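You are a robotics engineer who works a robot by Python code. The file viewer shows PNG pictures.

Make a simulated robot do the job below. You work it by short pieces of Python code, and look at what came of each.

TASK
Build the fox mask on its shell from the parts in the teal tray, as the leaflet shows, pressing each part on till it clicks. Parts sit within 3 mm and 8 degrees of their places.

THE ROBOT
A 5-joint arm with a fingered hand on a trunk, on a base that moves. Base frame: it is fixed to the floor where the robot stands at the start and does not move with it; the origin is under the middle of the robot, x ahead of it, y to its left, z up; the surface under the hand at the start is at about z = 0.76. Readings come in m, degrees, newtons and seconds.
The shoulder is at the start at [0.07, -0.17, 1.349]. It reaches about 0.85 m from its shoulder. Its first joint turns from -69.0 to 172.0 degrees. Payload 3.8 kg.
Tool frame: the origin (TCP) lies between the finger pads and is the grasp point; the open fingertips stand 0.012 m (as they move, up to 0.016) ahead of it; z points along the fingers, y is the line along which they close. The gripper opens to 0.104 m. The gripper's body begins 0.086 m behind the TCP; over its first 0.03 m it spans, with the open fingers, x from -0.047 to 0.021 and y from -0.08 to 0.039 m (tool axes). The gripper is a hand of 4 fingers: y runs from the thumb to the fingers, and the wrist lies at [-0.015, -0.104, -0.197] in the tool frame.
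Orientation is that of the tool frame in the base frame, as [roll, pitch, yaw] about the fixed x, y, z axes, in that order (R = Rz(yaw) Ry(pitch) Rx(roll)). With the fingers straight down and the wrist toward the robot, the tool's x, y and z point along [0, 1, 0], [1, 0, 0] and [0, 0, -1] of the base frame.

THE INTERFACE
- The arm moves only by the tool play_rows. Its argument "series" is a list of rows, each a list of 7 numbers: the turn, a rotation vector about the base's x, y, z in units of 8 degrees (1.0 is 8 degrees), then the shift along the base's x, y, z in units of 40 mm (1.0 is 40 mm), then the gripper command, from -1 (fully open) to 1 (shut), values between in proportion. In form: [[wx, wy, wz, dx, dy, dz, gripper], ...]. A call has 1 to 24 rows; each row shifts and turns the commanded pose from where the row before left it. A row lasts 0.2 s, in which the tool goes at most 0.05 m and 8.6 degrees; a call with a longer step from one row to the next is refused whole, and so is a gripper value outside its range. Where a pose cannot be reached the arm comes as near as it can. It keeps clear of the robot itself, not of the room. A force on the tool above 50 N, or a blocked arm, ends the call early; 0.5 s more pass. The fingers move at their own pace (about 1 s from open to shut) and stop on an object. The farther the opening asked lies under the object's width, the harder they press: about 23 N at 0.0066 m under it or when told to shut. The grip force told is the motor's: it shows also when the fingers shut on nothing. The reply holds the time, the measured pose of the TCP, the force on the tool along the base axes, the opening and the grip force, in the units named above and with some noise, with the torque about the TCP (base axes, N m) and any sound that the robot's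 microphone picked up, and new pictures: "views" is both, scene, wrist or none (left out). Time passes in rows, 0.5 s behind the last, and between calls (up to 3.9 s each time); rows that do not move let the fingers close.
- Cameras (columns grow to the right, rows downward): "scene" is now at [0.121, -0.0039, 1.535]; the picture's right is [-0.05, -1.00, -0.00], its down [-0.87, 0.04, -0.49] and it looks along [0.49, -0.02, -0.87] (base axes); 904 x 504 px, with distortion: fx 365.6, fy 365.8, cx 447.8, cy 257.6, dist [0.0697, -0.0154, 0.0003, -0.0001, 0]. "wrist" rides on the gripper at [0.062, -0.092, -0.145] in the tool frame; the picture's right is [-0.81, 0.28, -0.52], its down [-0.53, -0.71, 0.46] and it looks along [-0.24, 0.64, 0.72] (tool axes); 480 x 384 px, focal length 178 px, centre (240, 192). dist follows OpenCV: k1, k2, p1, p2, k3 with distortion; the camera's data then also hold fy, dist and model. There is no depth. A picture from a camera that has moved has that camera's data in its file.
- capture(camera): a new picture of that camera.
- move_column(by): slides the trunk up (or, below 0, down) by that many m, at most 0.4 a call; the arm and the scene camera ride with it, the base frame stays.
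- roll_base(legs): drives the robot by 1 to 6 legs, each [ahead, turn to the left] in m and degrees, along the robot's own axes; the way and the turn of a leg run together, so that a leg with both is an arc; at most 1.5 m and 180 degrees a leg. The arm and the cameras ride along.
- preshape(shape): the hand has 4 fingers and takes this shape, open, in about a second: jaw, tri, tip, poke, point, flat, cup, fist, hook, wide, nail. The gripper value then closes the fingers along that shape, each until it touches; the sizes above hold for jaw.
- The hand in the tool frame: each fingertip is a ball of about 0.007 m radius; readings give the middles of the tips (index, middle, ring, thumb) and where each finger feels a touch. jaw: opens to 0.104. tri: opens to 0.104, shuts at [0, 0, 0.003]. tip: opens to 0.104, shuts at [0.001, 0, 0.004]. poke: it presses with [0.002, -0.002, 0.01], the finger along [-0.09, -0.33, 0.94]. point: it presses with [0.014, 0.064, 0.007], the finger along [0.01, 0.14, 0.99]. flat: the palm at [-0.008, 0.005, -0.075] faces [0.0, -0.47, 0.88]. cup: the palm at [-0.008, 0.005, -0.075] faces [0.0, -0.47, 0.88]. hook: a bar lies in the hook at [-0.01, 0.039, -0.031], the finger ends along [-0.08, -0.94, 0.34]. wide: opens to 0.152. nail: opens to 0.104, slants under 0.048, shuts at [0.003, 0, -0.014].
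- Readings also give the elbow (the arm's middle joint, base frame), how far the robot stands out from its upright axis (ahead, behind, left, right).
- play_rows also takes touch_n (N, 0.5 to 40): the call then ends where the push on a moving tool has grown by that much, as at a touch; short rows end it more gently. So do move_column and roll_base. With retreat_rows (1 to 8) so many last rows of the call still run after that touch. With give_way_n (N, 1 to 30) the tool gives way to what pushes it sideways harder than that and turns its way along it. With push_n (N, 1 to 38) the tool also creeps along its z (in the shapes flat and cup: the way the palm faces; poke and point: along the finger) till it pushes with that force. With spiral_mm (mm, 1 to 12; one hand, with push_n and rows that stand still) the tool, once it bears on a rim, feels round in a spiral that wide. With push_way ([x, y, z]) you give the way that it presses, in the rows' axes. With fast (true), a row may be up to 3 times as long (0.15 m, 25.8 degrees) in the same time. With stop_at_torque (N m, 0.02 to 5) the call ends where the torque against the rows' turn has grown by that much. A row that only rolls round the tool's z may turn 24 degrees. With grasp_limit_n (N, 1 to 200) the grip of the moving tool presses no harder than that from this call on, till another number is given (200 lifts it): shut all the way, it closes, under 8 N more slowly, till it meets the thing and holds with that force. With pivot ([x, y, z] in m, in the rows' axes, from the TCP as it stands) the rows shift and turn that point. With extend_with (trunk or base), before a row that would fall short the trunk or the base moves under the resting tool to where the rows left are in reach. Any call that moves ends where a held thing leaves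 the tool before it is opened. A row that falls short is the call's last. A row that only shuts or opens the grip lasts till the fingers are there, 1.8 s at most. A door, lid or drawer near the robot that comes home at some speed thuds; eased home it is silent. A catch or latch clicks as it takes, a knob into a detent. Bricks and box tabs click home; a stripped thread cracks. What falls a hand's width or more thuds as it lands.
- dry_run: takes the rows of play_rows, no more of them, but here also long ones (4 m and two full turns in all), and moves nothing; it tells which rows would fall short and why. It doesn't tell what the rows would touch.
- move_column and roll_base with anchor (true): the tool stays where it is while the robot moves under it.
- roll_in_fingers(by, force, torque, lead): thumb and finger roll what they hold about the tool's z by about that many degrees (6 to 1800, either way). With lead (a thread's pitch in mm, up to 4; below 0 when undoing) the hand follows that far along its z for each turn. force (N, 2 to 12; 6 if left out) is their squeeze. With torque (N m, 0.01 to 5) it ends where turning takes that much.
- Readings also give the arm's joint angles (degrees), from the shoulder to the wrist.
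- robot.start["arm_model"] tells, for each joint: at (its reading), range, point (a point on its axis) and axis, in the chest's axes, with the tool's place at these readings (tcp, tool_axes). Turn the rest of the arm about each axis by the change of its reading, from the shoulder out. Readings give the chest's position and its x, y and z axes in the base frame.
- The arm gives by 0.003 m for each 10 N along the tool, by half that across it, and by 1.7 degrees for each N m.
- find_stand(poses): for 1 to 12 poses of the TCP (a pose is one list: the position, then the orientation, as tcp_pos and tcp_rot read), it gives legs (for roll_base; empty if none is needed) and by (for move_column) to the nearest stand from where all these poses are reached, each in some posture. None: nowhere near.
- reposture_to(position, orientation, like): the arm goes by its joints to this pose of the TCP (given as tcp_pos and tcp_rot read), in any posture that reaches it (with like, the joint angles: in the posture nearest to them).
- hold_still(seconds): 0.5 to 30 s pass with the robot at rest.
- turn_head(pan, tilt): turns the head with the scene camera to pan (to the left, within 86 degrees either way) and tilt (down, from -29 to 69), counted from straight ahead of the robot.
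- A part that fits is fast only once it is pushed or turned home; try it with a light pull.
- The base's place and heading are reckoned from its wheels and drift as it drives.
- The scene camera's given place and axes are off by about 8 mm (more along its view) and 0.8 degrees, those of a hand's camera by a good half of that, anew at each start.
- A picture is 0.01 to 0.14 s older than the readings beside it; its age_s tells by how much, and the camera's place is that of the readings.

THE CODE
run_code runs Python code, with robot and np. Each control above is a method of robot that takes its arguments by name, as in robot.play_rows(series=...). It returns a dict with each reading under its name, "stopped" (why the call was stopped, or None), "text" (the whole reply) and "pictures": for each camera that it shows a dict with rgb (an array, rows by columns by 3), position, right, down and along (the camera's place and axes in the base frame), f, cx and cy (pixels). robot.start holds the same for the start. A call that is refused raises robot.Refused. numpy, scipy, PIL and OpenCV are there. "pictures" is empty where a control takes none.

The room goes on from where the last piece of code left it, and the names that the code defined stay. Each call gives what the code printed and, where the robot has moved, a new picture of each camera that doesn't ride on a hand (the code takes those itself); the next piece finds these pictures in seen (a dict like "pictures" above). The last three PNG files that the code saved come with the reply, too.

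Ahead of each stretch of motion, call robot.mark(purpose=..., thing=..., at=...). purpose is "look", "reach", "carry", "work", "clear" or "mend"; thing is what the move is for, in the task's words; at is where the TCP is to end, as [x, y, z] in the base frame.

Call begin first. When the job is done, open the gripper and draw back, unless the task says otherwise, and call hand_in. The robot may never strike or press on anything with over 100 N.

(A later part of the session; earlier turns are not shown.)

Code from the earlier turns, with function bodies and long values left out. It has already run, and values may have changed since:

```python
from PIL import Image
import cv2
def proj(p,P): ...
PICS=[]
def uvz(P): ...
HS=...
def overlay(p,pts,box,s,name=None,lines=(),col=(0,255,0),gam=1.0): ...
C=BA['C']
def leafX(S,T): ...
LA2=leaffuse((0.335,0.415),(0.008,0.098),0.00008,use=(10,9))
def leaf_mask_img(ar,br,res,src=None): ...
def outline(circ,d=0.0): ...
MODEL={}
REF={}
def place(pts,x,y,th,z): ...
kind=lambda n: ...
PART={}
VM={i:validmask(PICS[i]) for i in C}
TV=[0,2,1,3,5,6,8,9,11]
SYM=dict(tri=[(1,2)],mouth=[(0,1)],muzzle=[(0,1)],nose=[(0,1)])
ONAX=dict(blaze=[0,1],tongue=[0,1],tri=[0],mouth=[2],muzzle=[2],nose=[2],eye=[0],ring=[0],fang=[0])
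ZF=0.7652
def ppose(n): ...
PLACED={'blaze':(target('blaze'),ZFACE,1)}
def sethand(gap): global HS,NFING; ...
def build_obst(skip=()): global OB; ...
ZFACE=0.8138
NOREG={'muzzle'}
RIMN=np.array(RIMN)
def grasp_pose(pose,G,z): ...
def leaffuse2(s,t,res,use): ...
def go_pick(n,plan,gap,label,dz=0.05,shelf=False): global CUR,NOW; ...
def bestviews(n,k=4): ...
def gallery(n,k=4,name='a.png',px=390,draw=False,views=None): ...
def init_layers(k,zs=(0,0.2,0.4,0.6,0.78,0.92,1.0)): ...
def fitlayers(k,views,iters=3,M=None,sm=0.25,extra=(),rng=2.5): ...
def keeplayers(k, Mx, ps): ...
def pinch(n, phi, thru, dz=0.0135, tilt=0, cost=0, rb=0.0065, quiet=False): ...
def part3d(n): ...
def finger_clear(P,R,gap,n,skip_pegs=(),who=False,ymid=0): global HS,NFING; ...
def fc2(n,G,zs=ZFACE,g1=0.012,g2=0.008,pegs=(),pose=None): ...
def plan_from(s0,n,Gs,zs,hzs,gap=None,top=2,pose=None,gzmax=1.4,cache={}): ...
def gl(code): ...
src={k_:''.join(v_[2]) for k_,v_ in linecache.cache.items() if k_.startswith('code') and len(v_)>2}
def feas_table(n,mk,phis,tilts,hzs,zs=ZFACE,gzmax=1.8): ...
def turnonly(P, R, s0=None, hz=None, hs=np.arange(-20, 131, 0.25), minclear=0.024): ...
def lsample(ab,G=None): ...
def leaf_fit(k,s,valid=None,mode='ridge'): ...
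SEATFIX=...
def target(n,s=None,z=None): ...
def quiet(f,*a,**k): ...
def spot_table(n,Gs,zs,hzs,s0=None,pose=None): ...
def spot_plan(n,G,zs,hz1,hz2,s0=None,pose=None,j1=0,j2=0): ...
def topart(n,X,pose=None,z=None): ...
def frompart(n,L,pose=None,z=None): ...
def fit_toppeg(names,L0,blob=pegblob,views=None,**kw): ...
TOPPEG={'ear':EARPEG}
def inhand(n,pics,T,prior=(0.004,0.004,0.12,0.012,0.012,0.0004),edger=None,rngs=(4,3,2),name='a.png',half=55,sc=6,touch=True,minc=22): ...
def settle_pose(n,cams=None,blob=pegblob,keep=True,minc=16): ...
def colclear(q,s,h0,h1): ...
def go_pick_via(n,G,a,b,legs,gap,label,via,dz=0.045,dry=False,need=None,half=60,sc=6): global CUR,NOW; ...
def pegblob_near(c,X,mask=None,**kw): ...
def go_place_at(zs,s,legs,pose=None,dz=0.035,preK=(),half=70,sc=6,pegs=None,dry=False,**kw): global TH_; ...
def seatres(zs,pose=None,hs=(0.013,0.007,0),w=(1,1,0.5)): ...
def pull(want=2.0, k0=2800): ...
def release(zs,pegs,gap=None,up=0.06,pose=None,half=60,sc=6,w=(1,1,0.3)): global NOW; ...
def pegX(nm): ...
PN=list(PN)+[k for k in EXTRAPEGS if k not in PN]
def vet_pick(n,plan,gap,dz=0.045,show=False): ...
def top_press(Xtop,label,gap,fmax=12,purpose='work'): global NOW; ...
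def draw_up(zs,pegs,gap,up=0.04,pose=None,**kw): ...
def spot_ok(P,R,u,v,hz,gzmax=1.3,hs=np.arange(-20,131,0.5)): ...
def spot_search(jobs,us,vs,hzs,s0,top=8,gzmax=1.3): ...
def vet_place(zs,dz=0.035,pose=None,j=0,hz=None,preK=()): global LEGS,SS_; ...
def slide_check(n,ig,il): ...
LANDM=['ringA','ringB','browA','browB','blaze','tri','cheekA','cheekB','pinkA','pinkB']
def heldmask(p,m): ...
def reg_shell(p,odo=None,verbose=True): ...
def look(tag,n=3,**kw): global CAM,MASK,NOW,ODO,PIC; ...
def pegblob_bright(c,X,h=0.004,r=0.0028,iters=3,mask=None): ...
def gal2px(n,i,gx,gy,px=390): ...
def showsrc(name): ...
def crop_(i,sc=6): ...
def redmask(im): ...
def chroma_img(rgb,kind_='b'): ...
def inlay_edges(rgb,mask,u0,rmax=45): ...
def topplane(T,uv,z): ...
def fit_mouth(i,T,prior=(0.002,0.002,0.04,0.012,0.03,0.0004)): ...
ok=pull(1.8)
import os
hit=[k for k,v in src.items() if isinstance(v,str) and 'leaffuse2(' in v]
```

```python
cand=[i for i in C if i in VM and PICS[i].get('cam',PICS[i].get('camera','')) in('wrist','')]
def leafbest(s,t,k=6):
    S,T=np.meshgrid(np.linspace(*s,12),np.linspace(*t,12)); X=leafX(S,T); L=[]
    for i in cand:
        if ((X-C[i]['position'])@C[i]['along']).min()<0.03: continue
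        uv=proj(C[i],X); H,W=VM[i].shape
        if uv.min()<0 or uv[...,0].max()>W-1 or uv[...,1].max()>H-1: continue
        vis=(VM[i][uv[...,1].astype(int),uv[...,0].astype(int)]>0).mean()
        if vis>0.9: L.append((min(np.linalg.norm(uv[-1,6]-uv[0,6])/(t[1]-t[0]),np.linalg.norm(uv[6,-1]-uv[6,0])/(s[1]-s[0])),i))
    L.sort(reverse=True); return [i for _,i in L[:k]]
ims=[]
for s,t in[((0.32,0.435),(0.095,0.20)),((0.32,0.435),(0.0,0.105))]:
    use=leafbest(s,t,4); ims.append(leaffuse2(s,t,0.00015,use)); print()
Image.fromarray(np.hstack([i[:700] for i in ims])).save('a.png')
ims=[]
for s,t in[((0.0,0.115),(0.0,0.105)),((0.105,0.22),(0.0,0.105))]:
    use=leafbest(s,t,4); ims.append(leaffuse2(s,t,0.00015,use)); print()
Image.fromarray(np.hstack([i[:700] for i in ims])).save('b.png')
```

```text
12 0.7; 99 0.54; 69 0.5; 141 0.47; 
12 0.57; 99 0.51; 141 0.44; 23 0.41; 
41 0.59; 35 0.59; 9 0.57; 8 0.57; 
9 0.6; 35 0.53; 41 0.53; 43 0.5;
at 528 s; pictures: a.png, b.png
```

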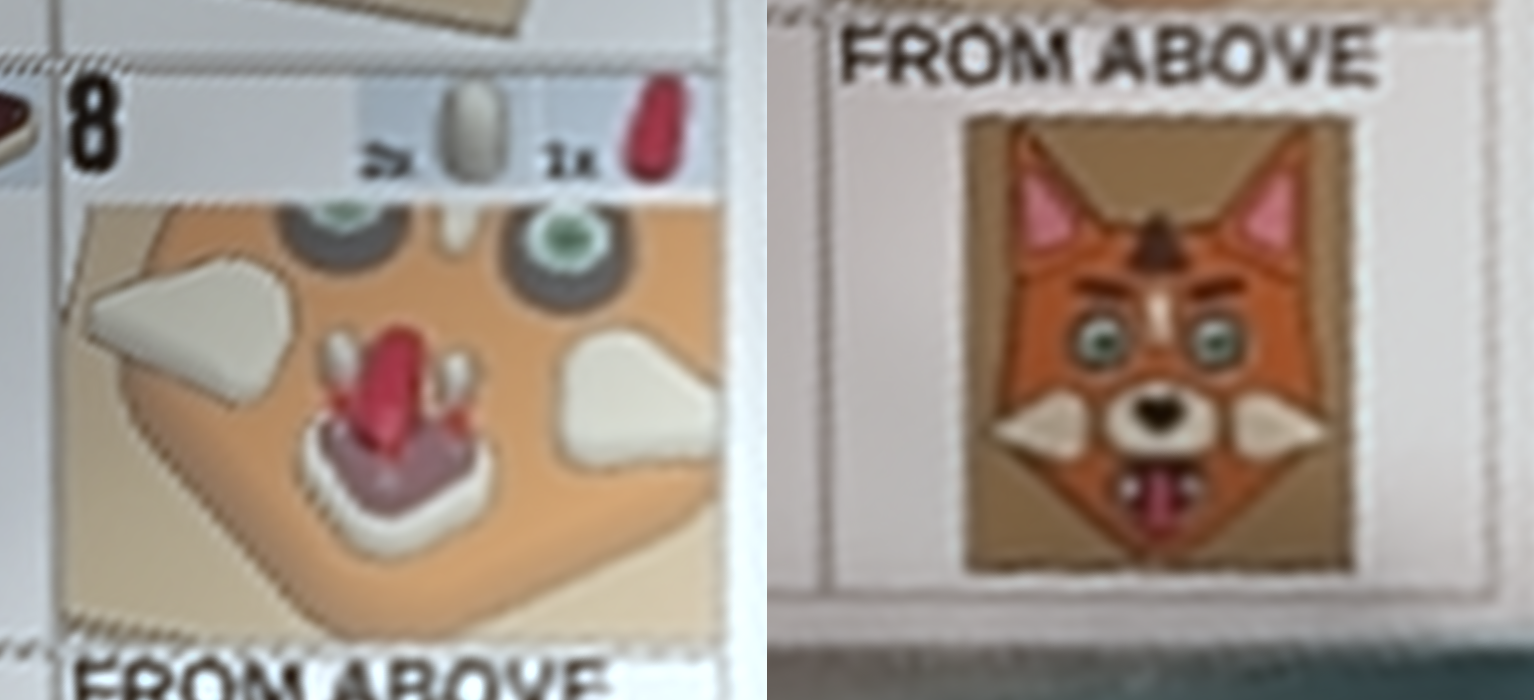

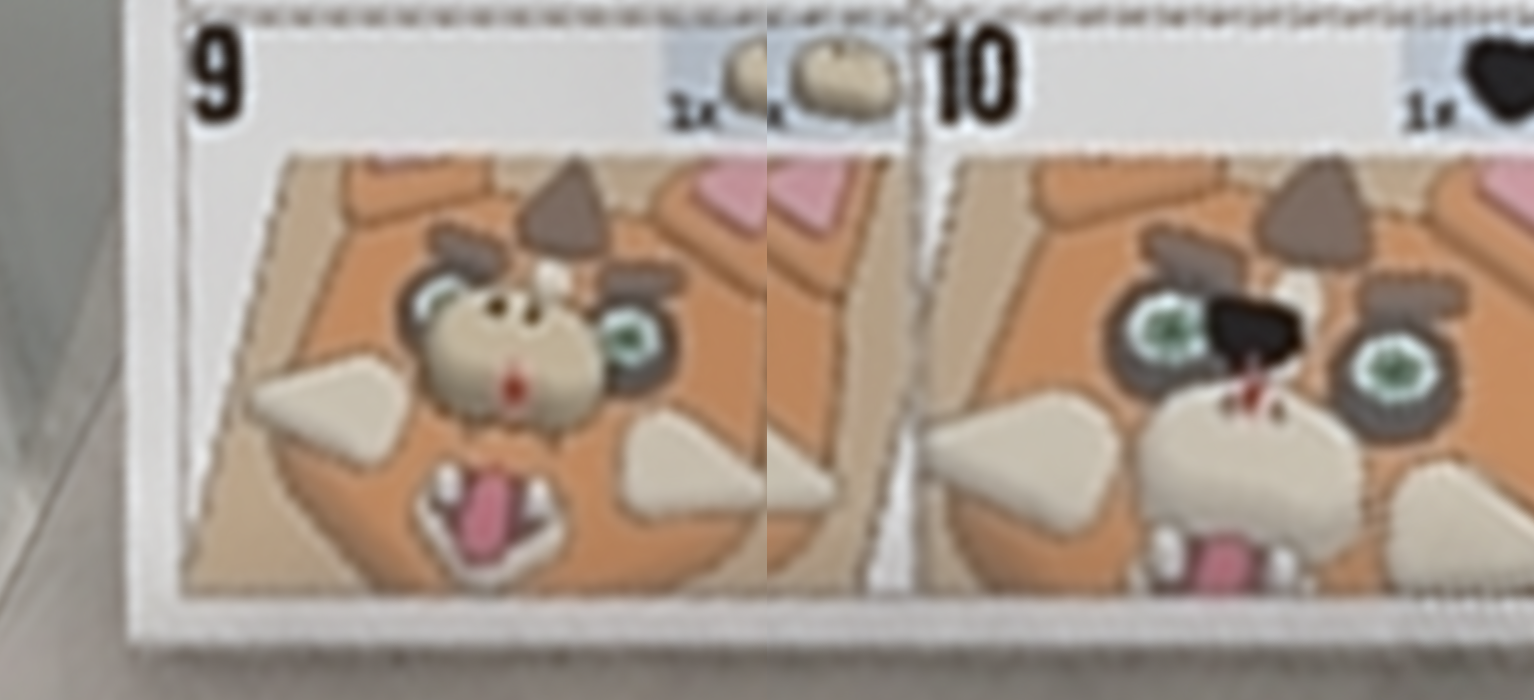

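```python
for n in('tongue','fangA','fangB'): print(n,bestviews(n,4),{k:(np.round(v,4).tolist() if k!='L' else np.shape(v)) for k,v in MODEL[kind(n)].items()},REF[kind(n)],np.degrees(PART[n]['th']))
Image.fromarray(np.vstack([gallery('tongue',4,None),gallery('tongue',4,None,draw=True),gallery('fangA',4,None,draw=True),gallery('fangB',4,None,draw=True)])).save('a.png')
for f in ['fitlayers','init_layers','keeplayers']: showsrc(f)
```

```text
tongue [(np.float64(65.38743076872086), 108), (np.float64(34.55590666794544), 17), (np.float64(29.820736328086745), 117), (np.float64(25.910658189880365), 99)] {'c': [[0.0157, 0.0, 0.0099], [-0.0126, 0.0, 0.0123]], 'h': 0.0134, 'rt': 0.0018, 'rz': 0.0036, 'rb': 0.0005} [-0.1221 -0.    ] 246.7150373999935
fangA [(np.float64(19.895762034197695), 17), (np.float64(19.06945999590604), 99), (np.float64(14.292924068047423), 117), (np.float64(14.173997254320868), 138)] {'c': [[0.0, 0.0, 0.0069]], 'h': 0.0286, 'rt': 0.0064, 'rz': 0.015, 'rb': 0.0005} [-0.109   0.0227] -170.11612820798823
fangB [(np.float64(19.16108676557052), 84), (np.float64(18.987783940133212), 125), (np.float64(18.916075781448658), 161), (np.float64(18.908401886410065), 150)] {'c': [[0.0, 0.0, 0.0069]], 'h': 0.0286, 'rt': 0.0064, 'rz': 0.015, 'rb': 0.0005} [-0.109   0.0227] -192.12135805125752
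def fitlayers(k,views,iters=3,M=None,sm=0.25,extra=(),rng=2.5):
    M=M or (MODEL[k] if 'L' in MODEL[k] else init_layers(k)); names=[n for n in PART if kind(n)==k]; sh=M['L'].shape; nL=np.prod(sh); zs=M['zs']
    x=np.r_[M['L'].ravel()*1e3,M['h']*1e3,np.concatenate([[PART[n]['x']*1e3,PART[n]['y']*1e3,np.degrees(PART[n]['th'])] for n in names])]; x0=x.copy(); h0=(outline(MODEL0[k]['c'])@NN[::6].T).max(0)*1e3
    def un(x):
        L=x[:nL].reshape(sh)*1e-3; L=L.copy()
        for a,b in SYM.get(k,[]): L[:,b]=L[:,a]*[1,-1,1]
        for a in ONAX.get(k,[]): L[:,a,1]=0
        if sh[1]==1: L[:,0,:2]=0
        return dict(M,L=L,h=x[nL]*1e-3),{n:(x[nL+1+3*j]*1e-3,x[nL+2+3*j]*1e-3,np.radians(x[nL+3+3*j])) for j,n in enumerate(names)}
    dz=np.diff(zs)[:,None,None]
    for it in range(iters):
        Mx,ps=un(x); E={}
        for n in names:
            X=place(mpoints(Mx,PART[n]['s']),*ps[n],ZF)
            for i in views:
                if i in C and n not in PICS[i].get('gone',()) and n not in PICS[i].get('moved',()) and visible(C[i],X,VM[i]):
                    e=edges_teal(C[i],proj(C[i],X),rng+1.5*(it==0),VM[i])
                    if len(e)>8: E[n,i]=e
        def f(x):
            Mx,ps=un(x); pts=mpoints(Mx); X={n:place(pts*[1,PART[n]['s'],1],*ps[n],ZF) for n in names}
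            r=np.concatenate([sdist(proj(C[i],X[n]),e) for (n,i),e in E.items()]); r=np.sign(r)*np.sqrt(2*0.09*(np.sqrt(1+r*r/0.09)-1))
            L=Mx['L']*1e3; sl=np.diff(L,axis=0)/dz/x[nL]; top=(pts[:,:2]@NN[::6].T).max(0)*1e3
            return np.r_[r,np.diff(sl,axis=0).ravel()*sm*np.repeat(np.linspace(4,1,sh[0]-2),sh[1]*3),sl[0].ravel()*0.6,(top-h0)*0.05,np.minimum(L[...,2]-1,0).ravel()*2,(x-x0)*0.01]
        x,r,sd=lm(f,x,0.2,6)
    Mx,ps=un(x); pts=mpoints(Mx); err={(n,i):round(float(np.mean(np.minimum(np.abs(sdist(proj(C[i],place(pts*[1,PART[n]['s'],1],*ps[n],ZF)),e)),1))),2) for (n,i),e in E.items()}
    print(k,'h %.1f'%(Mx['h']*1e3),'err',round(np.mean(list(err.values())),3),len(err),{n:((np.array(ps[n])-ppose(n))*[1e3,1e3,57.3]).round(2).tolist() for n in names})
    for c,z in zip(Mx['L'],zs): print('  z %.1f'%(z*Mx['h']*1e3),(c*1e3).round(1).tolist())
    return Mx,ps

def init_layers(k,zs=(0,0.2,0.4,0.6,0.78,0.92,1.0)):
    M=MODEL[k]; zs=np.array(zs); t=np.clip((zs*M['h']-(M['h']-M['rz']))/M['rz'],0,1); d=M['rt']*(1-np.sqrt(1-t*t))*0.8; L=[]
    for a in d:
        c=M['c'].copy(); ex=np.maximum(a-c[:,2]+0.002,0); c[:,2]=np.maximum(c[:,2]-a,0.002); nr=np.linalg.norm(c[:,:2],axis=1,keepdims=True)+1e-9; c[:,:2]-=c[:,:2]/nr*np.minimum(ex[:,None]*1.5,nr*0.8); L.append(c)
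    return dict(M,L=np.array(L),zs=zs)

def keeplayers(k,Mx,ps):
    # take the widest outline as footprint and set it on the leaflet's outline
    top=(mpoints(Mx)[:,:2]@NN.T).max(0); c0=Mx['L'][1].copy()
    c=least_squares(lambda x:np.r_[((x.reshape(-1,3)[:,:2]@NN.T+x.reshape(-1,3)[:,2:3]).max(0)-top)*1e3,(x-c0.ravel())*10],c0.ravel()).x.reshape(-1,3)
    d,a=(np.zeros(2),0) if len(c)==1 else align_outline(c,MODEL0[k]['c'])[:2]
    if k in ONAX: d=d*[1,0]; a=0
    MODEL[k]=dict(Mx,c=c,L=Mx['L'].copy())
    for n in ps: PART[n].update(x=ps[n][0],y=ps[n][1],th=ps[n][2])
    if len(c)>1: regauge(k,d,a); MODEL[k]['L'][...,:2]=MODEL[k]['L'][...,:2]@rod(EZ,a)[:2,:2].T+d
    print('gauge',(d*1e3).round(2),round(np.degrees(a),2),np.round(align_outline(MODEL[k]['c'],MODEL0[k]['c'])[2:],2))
at 528 s; pictures: a.png
```

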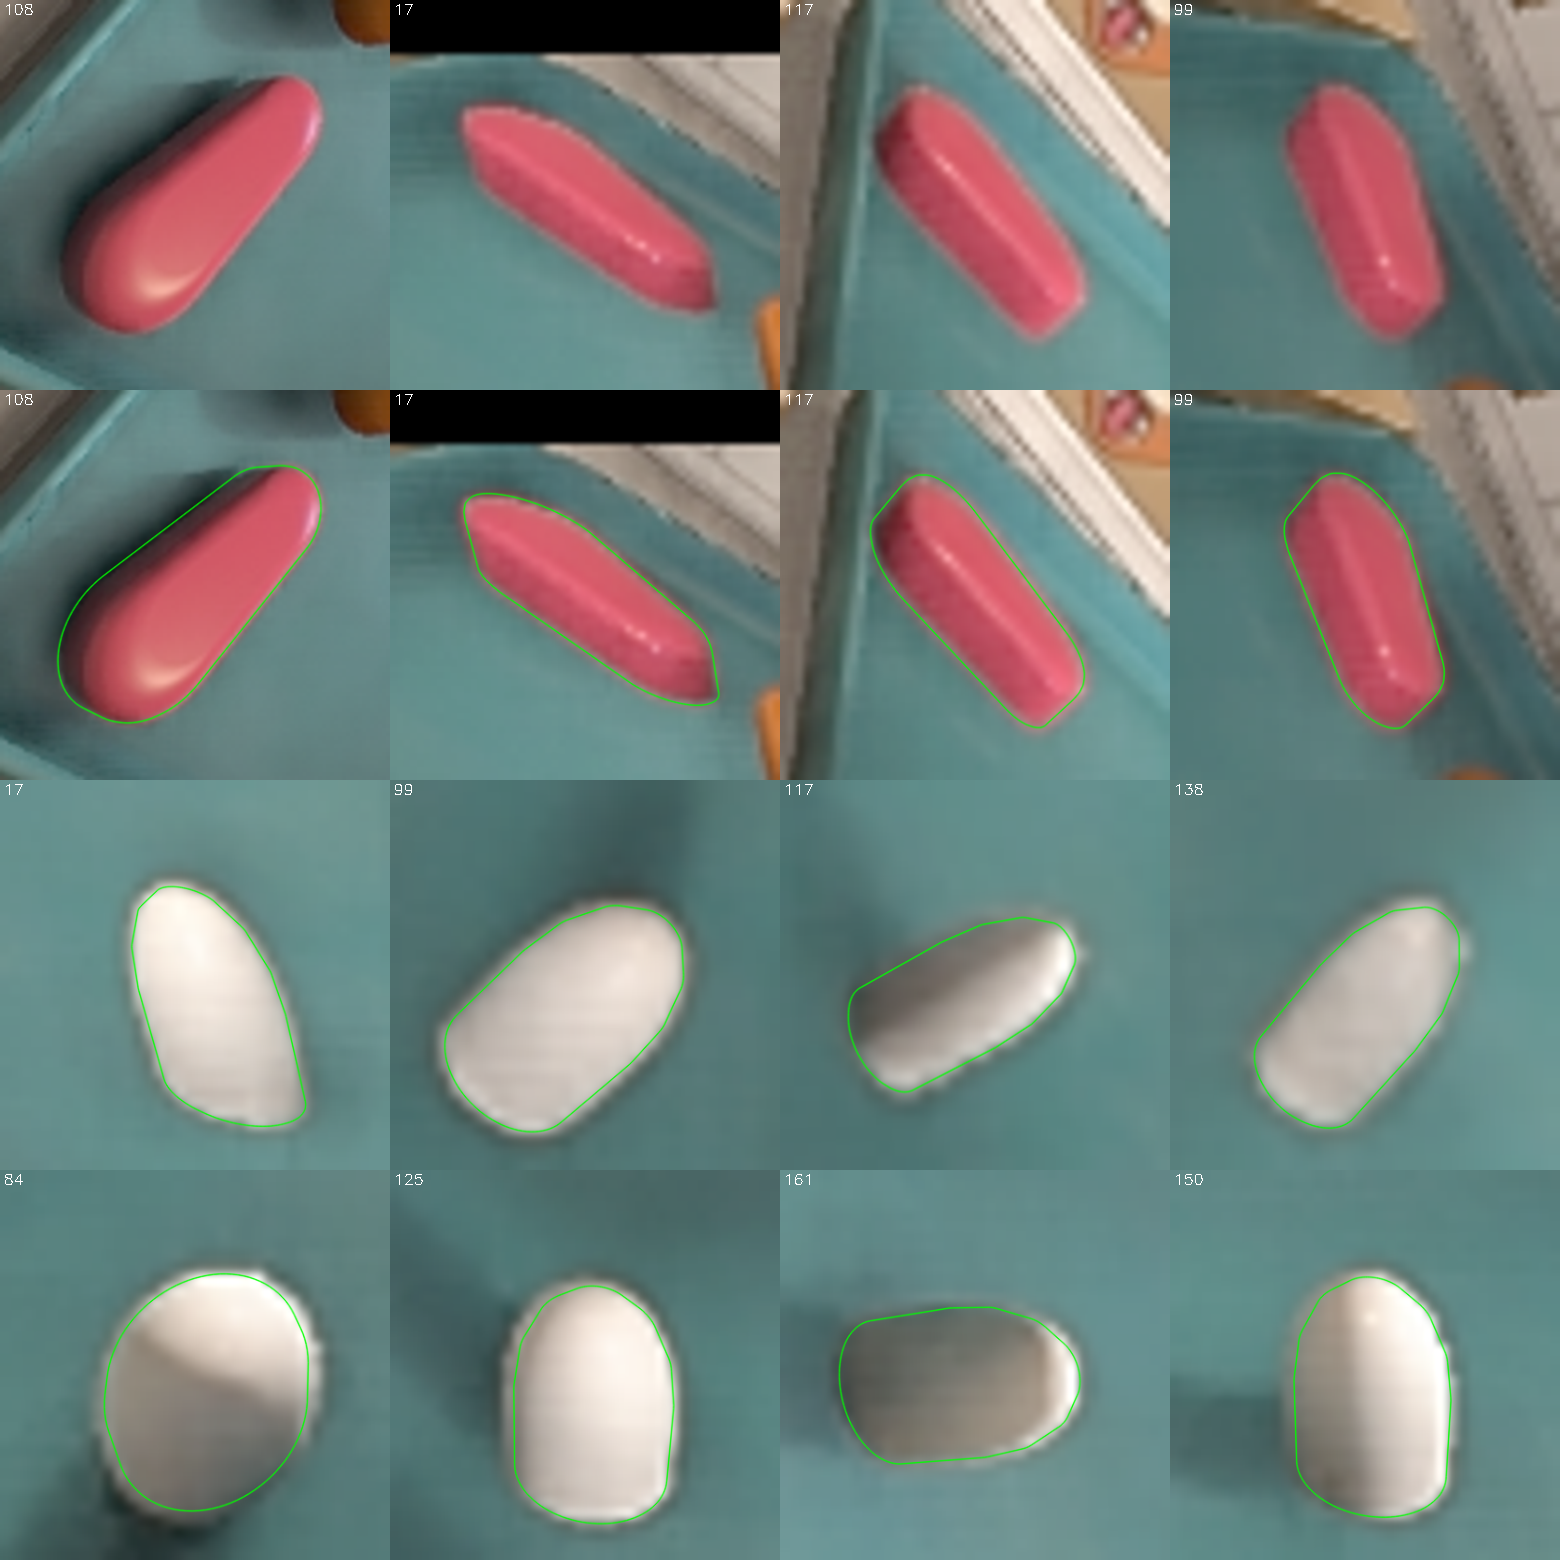

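```python
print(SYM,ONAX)
Mt,pst=fitlayers('tongue',TV,M=init_layers('tongue',(0,0.3,0.55,0.75,0.9,1.0)))
Mf,psf=fitlayers('fang',TV,M=init_layers('fang',(0,0.2,0.4,0.55,0.7,0.85,0.95,1.0)))
settle_pose('mouth',blob=pegblob_bright,keep=False)
try:
    leaf_fit('tongue',1,mode='ridge'); leaf_fit('tongue',1,mode='edge'); leaf_fit('mouth',1); leaf_fit('muzzle',1); leaf_fit('nose',1,mode='edge')
except Exception as ex: print(ex)
showsrc('lsample'); showsrc('leaf_mask_img')
```

```text
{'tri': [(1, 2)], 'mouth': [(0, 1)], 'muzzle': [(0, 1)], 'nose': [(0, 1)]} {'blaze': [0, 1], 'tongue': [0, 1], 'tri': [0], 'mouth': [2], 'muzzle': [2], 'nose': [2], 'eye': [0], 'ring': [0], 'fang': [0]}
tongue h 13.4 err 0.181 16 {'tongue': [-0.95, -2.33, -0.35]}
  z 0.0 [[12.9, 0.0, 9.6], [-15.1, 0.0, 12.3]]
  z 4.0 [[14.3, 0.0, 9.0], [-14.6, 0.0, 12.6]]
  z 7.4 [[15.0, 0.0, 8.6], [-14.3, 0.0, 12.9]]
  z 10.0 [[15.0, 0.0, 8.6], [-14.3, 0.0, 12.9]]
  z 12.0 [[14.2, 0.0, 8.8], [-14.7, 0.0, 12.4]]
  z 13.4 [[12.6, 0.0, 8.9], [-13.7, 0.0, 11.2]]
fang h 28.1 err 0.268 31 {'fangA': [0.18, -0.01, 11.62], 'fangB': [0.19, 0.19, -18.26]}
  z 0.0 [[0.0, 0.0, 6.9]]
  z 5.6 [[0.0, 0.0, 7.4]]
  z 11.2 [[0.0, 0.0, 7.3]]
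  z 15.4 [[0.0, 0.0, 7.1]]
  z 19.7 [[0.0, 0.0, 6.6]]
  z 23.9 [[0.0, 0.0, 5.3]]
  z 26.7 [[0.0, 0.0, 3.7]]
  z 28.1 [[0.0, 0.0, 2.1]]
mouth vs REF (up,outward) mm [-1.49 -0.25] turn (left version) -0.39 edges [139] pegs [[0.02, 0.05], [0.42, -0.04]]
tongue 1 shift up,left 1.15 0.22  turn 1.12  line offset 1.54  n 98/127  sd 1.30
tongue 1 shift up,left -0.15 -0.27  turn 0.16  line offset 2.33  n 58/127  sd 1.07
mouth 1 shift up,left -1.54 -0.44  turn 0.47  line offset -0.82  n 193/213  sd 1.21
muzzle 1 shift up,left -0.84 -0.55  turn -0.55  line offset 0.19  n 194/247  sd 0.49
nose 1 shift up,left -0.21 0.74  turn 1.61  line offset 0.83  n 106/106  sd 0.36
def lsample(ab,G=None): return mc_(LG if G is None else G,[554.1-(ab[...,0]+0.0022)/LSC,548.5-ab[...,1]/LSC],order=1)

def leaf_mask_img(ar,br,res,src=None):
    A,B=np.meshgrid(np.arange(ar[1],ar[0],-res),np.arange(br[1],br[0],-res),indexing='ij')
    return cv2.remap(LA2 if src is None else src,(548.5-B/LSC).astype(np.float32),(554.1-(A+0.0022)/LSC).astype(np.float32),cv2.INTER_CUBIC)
at 528 s; pictures: none, as the robot has not moved
```

```python
keeplayers('tongue',Mt,pst); keeplayers('fang',Mf,{n:(p[0],p[1],PART[n]['th']) for n,p in psf.items()})
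print(MODEL['tongue']['c']*1e3, REF['tongue'], SEATFIX)
res=0.00015; ar=(-0.165,-0.015); br=(-0.06,0.06); im=leaf_mask_img(ar,br,res).astype(np.uint8); im2=im.copy()
f_=lambda ab:np.round(np.c_[(br[1]-ab[:,1])/res,(ar[1]-ab[:,0])/res]).astype(np.int32)
for k,s in[('tongue',1),('mouth',1),('fang',1),('fang',-1),('muzzle',1),('nose',1)]:
    cv2.polylines(im2,[f_((outline(MODEL[k]['c'])+REF[k])*[1,s])],True,(0,255,0),1)
for L in TOPPEG['mouth']: cv2.circle(im2,tuple(f_((L[:2]+REF['mouth']+[-0.0014,0])[None])[0].tolist()),14,(255,255,0),1)
Image.fromarray(np.hstack([im,im2])).save('a.png')
a_=np.arange(-0.160,-0.084,0.002); prof=np.stack([lsample(np.stack([a_,0*a_+b],-1),LA2[...,c].astype(float)) for c in range(3) for b in(-0.004,0,0.004)]).reshape(3,3,-1).mean(1)
for a,p in zip(a_,prof.T): print('%.0f'%(a*1e3),p.round(),end=' | ')
```

```text
gauge [ 2.46 -0.  ] 0.0 [0.23 0.38]
gauge [0. 0.] 0.0 [0.86 0.  ]
[[ 16.9759  -0.       9.0467]
 [-11.9353  -0.      12.9448]] [-0.1221 -0.    ] {'ear': (np.float64(-0.00045962719581316147), np.float64(0.00011237976823878781), np.float64(1.2439840661116044)), 'cheek': (-0.0019, -0.0006, 0), 'mouth': (-0.0012, 0, 0), 'muzzle': (-0.0018, 0, 0), 'pink': (-0.0007, 0, -0.9), 'nose': (-0.0007, 0, 0)}
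-160 [98. 53. 26.] | -158 [124.  72.  46.] | -156 [138.  79.  53.] | -154 [141.  81.  55.] | -152 [142.  84.  60.] | -150 [122.  66.  47.] | -148 [91. 35. 22.] | -146 [88. 28. 23.] | -144 [112.  46.  50.] | -142 [135.  59.  69.] | -140 [147.  60.  73.] | -138 [151.  57.  71.] | -136 [152.  54.  68.] | -134 [154.  53.  68.] | -132 [155.  54.  68.] | -130 [155.  53.  68.] | -128 [155.  54.  68.] | -126 [154.  54.  68.] | -124 [154.  54.  68.] | -122 [155.  54.  68.] | -120 [154.  54.  68.] | -118 [154.  54.  68.] | -116 [154.  54.  69.] | -114 [155.  55.  69.] | -112 [154.  55.  69.] | -110 [153.  55.  69.] | -108 [152.  55.  69.] | -106 [150.  57.  72.] | -104 [147.  62.  75.] | -102 [137.  63.  75.] | -100 [114.  54.  63.] | -98 [85. 39. 44.] | -96 [62. 29. 29.] | -94 [52. 26. 23.] | -92 [59. 36. 29.] | -90 [81. 58. 48.] | -88 [92. 70. 55.] | -86 [99. 78. 59.] |
at 528 s; pictures: a.png
```

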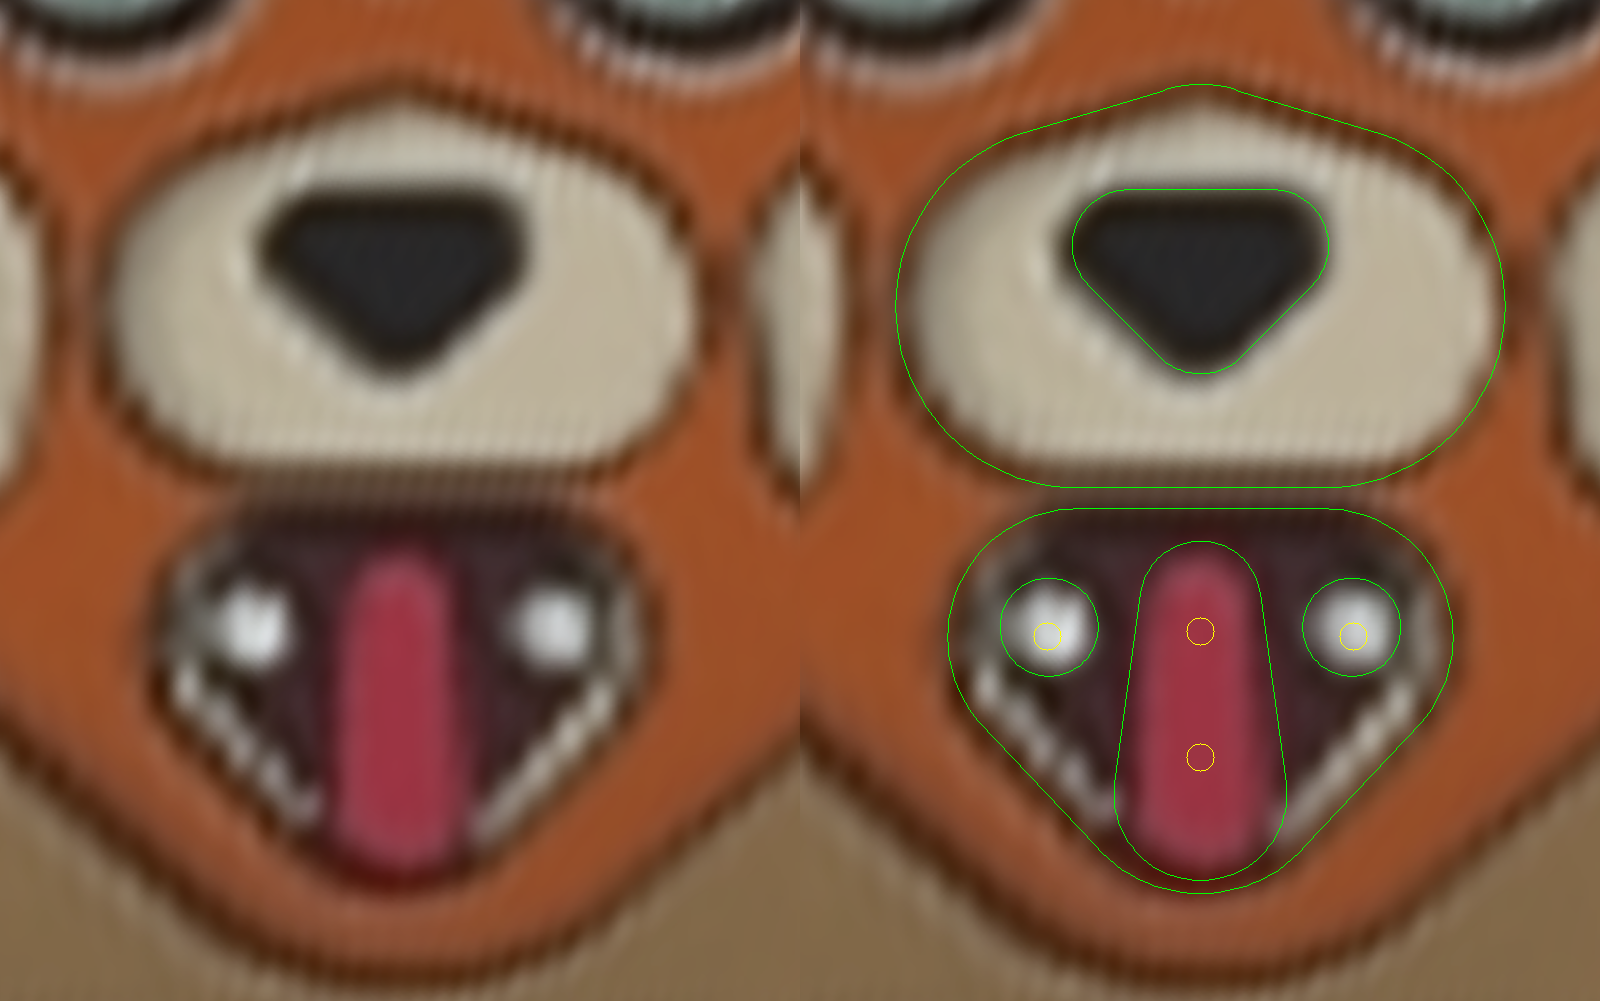

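```python
settle_pose('mouth',blob=pegblob_bright,keep=True); showsrc('pegX'); showsrc('target')
for j in range(4):
    if f'mouth{j}' not in PN: PN.append(f'mouth{j}')
ZMOUTH=ZFACE+0.0215
def on_mouth(a,b): x,y,th=PLACED['mouth'][0]; p=place(np.array([[a,b,0]]),x,y,th,0)[0]; return (p[0],p[1],th)
POSE_T=on_mouth(-0.0063,0); SEATFIX['tongue']=(-0.0015,-0.00025,-0.39); print(np.array(target('tongue'))-POSE_T, uvz(np.r_[POSE_T[:2],0]))
CUR_SUPPORT=['mouth']; build_obst()
Gs_=[pinch('tongue',phi,thru,dz=0.0125,tilt=t,quiet=(t!=0)) for phi,thru,ts in[(0,(0,0),(0,8)),(88,(0.001,0),(0,-10,-15,-20)),(-88,(0.001,0),(0,8,15))] for t in ts]
for G in Gs_: fc2('tongue',G,ZMOUTH,pegs=('mouth0','mouth2'),pose=POSE_T)
spot_table('tongue',Gs_,ZMOUTH,(1.30,1.36,1.40,1.44),pose=POSE_T)
```

```text
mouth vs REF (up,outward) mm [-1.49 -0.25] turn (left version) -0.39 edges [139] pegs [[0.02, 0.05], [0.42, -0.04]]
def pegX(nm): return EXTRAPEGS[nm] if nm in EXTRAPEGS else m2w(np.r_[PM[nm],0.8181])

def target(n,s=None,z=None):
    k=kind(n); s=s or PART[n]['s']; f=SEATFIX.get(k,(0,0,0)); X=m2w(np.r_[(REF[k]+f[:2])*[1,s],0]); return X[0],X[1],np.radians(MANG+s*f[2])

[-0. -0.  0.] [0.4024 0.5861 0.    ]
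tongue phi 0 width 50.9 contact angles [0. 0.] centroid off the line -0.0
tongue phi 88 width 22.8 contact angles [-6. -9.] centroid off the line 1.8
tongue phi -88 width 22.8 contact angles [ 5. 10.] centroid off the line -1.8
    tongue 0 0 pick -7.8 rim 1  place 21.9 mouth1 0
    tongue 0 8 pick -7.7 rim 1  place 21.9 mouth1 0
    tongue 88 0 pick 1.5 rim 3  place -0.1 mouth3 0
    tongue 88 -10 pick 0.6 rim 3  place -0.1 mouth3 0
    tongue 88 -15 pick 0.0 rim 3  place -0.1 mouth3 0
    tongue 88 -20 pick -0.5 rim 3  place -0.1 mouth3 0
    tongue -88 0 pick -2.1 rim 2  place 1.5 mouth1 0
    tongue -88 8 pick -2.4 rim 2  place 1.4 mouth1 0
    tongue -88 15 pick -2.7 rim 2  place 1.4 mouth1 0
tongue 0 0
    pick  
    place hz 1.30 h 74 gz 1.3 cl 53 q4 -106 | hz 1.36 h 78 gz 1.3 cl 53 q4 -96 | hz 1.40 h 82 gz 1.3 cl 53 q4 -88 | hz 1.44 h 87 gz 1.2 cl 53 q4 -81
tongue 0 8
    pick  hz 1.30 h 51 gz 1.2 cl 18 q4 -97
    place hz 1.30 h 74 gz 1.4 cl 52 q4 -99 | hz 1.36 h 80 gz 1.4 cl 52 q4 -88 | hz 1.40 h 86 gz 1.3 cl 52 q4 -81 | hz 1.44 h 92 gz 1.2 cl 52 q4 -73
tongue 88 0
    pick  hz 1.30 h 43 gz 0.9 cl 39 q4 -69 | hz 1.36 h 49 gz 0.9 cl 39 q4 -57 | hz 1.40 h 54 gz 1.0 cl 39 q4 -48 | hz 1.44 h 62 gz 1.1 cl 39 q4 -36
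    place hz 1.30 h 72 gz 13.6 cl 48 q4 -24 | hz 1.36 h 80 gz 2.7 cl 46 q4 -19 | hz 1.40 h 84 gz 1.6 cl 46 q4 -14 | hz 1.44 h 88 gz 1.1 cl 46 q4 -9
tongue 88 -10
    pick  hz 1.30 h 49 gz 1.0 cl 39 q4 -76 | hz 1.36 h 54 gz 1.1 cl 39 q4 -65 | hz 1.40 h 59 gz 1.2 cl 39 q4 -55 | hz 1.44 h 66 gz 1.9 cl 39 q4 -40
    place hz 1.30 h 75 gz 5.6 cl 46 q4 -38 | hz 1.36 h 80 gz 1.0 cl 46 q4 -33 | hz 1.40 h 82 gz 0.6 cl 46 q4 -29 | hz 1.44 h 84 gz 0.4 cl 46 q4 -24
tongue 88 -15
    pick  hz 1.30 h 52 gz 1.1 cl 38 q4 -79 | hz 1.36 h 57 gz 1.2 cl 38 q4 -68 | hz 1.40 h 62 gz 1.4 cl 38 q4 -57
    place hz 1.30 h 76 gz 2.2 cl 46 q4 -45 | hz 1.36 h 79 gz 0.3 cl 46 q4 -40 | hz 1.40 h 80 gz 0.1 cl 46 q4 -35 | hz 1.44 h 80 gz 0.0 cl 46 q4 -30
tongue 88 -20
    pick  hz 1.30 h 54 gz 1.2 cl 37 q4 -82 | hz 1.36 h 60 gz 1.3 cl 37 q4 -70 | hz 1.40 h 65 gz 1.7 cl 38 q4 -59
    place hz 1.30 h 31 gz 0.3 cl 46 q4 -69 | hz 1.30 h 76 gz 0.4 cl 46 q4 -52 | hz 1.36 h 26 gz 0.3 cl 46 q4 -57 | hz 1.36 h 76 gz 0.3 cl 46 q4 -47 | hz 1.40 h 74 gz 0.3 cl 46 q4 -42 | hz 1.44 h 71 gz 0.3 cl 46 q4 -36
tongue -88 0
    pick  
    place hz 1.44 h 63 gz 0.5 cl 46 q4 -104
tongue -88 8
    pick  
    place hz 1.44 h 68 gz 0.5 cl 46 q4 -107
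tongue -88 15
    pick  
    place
at 528 s; pictures: none, as the robot has not moved
```

```python
sethand(0.03); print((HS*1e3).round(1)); showsrc('sethand'); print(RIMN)
G=pinch('tongue',88,(-0.002,0),dz=0.0125,tilt=-12)
P,R=grasp_pose(ppose('tongue'),G,ZF); j=np.argmax(RIMN[:,:2]@(P+R@[0,0.03,0])[:2]-RIMN[:,2]); nrm=RIMN[j,:2]; tg=np.array([-nrm[1],nrm[0]]); p0=P[:2]+nrm*(RIMN[j,2]-nrm@P[:2]); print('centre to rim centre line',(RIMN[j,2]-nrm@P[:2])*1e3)
ims=[]
for i in(108,117,99,17):
    c=dict(C[i],rgb=PICS[i]['rgb']); u=proj(c,np.r_[(P[:2]+p0)/2,0.772]).astype(int); h={108:60,117:30,99:26,17:34}[i]
    ln=[(np.array([np.r_[p0+nrm*o+tg*t,z] for t in(-0.03,0.03)]),col) for o,z,col in[(-0.003,0.78,(255,255,0)),(0.003,0.78,(255,0,0)),(-0.003,ZF,(0,255,0))]]
    im=overlay(c,[],(u[0]-h,u[1]-h,u[0]+h,u[1]+h),int(800/2/h)+1,lines=ln,gam=0.7); ims.append(cv2.resize(im,(760,760)))
Image.fromarray(np.vstack([np.hstack(ims[:2]),np.hstack(ims[2:])])).save('a.png')
```

```text
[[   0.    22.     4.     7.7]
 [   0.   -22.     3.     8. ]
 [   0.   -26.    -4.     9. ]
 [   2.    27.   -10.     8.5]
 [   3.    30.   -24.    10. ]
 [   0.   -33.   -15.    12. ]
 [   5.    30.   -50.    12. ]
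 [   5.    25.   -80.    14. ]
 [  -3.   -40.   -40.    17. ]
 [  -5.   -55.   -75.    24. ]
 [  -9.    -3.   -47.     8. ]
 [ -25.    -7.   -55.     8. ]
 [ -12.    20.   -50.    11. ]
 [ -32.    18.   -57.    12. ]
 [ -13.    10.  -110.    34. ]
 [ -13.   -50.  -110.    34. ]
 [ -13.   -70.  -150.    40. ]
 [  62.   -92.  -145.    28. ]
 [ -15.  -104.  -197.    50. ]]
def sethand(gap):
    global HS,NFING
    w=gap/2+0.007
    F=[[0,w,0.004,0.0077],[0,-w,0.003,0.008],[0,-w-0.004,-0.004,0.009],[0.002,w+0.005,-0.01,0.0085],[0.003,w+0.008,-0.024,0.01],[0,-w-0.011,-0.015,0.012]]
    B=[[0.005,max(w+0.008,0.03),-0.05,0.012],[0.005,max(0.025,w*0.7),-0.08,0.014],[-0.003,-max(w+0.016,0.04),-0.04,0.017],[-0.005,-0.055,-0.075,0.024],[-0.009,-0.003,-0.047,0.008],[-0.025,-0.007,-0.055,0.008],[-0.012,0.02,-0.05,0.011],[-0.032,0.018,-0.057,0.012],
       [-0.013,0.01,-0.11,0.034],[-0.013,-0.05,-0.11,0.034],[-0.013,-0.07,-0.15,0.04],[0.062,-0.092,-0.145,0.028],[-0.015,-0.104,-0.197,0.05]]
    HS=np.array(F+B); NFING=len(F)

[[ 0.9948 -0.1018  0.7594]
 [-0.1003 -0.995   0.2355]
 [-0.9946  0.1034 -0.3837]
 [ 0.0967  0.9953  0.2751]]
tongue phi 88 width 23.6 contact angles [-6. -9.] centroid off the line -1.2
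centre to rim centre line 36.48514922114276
at 528 s; pictures: a.png
```

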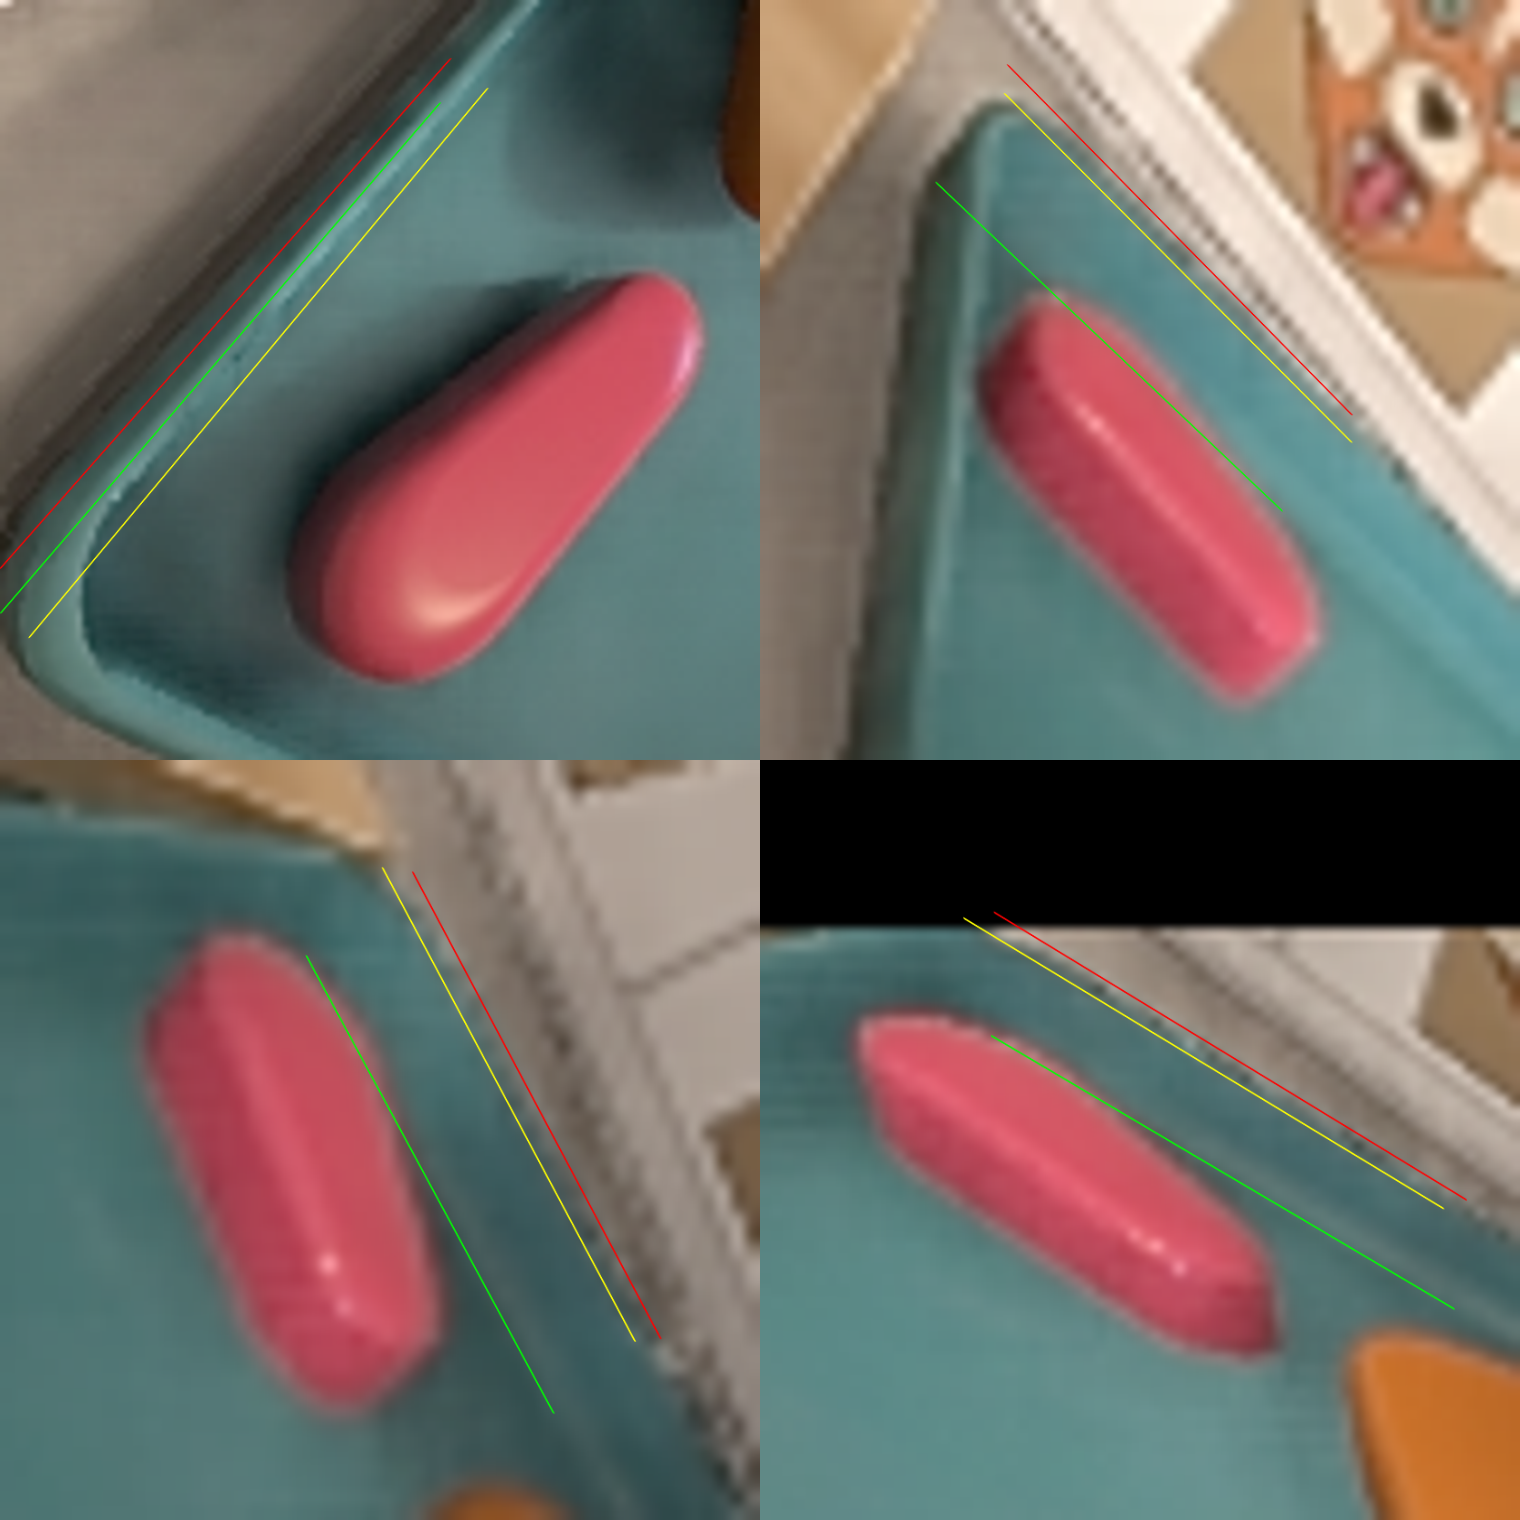

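```python
G=pinch('tongue',89,(-0.0015,0),dz=0.0137,tilt=-12); gap=G['w']+0.008; fc2('tongue',G,ZMOUTH,g1=0.008,g2=0.006,pegs=('mouth0','mouth2'),pose=POSE_T)
plan=spot_plan('tongue',G,ZMOUTH,1.40,1.40,pose=POSE_T)
if vet_pick('tongue',plan,gap): go_pick('tongue',plan,gap,'tongue',0.04)
```

```text
tongue phi 89 width 23.5 contact angles [-7. -8.] centroid off the line -0.7
    tongue 89 -12 pick 1.7 rim 3  place 3.0 mouth3 0
turn only: u -0.010 v 0.238 h 60 hz 1.40 gz 1.29 gxy 0.00 q [  2.  38.  48. -56.  77.] clear 0.039
turn only: u -0.010 v 0.238 h 81 hz 1.40 gz 0.39 gxy 0.00 q [-41.  51. 100. -31.  51.] clear 0.048
carry q [ -4.  42.  63. -68.  81.] sweep 0.032 knots 6 0 len [65.  0.] legs [[0.0, 9.09]] | u -0.010 v 0.238 h 60 hz 1.40 gz 1.29 gxy 0.00 q [  2.  38.  48. -56.  77.]
{'table': 0.032, 'shell': 0.041, 'parts': 0.02, 'shelf': 0.078, 'leaf': 0.051, 'wall': 0.237}
carry q [ -3.  15. 102. -62.  31.] sweep 0.033 knots 6 6 len [13. 71.] legs [[0.0, 9.09]] | u -0.010 v 0.238 h 60 hz 1.40 gz 1.29 gxy 0.00 q [  2.  38.  48. -56.  77.]
err mm [ 1.6 -1.2  1.6] deg [-0.18 -0.06 -0.34] dq [-0.2  0.3  0.3 -0.3  0.5] rows 4 
Traceback (most recent call last):
  File "code44", line 23, in roll
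    o,n,e=reg_leaf(p,ODO); s_=curstand()
          ~~~~~~~~^^^^^^^
  File "code43", line 40, in reg_leaf
    c=wc(p,odo); o=leafobs(c,m,s,0.8 if s>20 else 0.88)
                   ~~~~~~~^^^^^^^^^^^^^^^^^^^^^^^^^^^^^
  File "code43", line 16, in leafobs
    g,mk,sc=leafrect(c,m); gp=np.pad(g,s+w); out=[]
            ~~~~~~~~^^^^^
  File "code43", line 10, in leafrect
    return nrm(g,mk).astype(np.float32),mk,sc
           ~~~^^^^^^
TypeError: 'numpy.ndarray' object is not callable
at 531 s; pictures: scene
```

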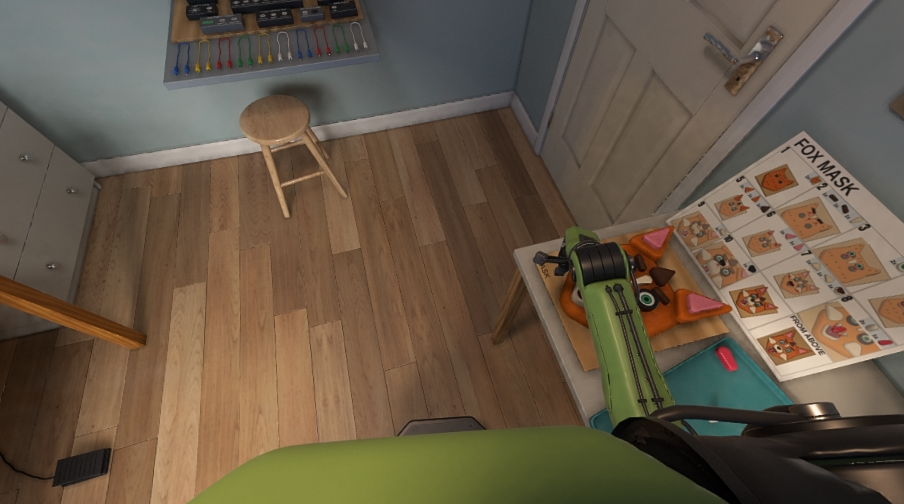

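```python
mine=['a','b','c_','obs_','MP_','s_','TP_','im_','p_','Gm','G','t0_','Gs_','out_','M','plan','gap','TR','ids','box','u','ga','gb','TL_','u0','EI','IN_','x','OIN','pts','res_','ok','hit','cand','ims','use','s','t','Mt','pst','Mf','psf','res','ar','br','im','im2','f_','a_','prof','P','R','j','nrm','tg','p0','c','h','ln','f','L','k','n','i','bv','crop_','redmask','chroma_img','topplane','leafbest','on_mouth','gal2px']
import types,dis
used={}
def walk(co,owner):
    for ins in dis.get_instructions(co):
        if ins.opname=='LOAD_GLOBAL': used.setdefault(ins.argval,set()).add(owner)
    for c__ in co.co_consts:
        if isinstance(c__,types.CodeType): walk(c__,owner)
for k__,v__ in list(globals().items()):
    if isinstance(v__,types.FunctionType) and v__.__code__.co_filename.startswith('code'): walk(v__.__code__,k__)
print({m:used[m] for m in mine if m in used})
hit=[k for k,v in src.items() if isinstance(v,str) and 'def nrm(' in v]; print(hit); showsrc('roll')
v_=src[hit[-1]]; i_=v_.index('def nrm('); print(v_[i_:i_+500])
```

```text
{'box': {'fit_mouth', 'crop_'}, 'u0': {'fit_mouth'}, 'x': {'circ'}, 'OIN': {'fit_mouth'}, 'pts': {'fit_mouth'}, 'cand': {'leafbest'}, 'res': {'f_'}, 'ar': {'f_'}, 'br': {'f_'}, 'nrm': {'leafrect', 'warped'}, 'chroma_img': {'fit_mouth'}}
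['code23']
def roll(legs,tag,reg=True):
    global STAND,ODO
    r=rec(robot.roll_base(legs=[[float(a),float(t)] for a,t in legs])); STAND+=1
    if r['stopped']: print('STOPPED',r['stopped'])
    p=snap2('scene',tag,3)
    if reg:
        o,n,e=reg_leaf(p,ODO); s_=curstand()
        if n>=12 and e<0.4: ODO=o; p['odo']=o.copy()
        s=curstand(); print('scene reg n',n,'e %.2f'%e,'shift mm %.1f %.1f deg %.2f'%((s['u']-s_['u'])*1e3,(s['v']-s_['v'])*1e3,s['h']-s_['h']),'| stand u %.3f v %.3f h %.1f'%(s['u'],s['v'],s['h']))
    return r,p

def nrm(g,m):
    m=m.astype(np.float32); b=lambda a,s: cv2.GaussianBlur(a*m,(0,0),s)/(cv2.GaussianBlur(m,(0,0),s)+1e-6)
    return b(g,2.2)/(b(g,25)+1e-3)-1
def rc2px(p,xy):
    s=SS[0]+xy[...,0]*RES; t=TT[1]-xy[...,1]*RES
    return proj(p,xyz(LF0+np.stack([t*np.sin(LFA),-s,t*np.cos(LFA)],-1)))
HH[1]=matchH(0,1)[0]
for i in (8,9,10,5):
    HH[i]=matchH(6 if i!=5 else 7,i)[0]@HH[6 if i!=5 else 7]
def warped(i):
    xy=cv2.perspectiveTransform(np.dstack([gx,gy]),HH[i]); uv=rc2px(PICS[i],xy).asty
at 531 s; pictures: none, as the robot has not moved
```

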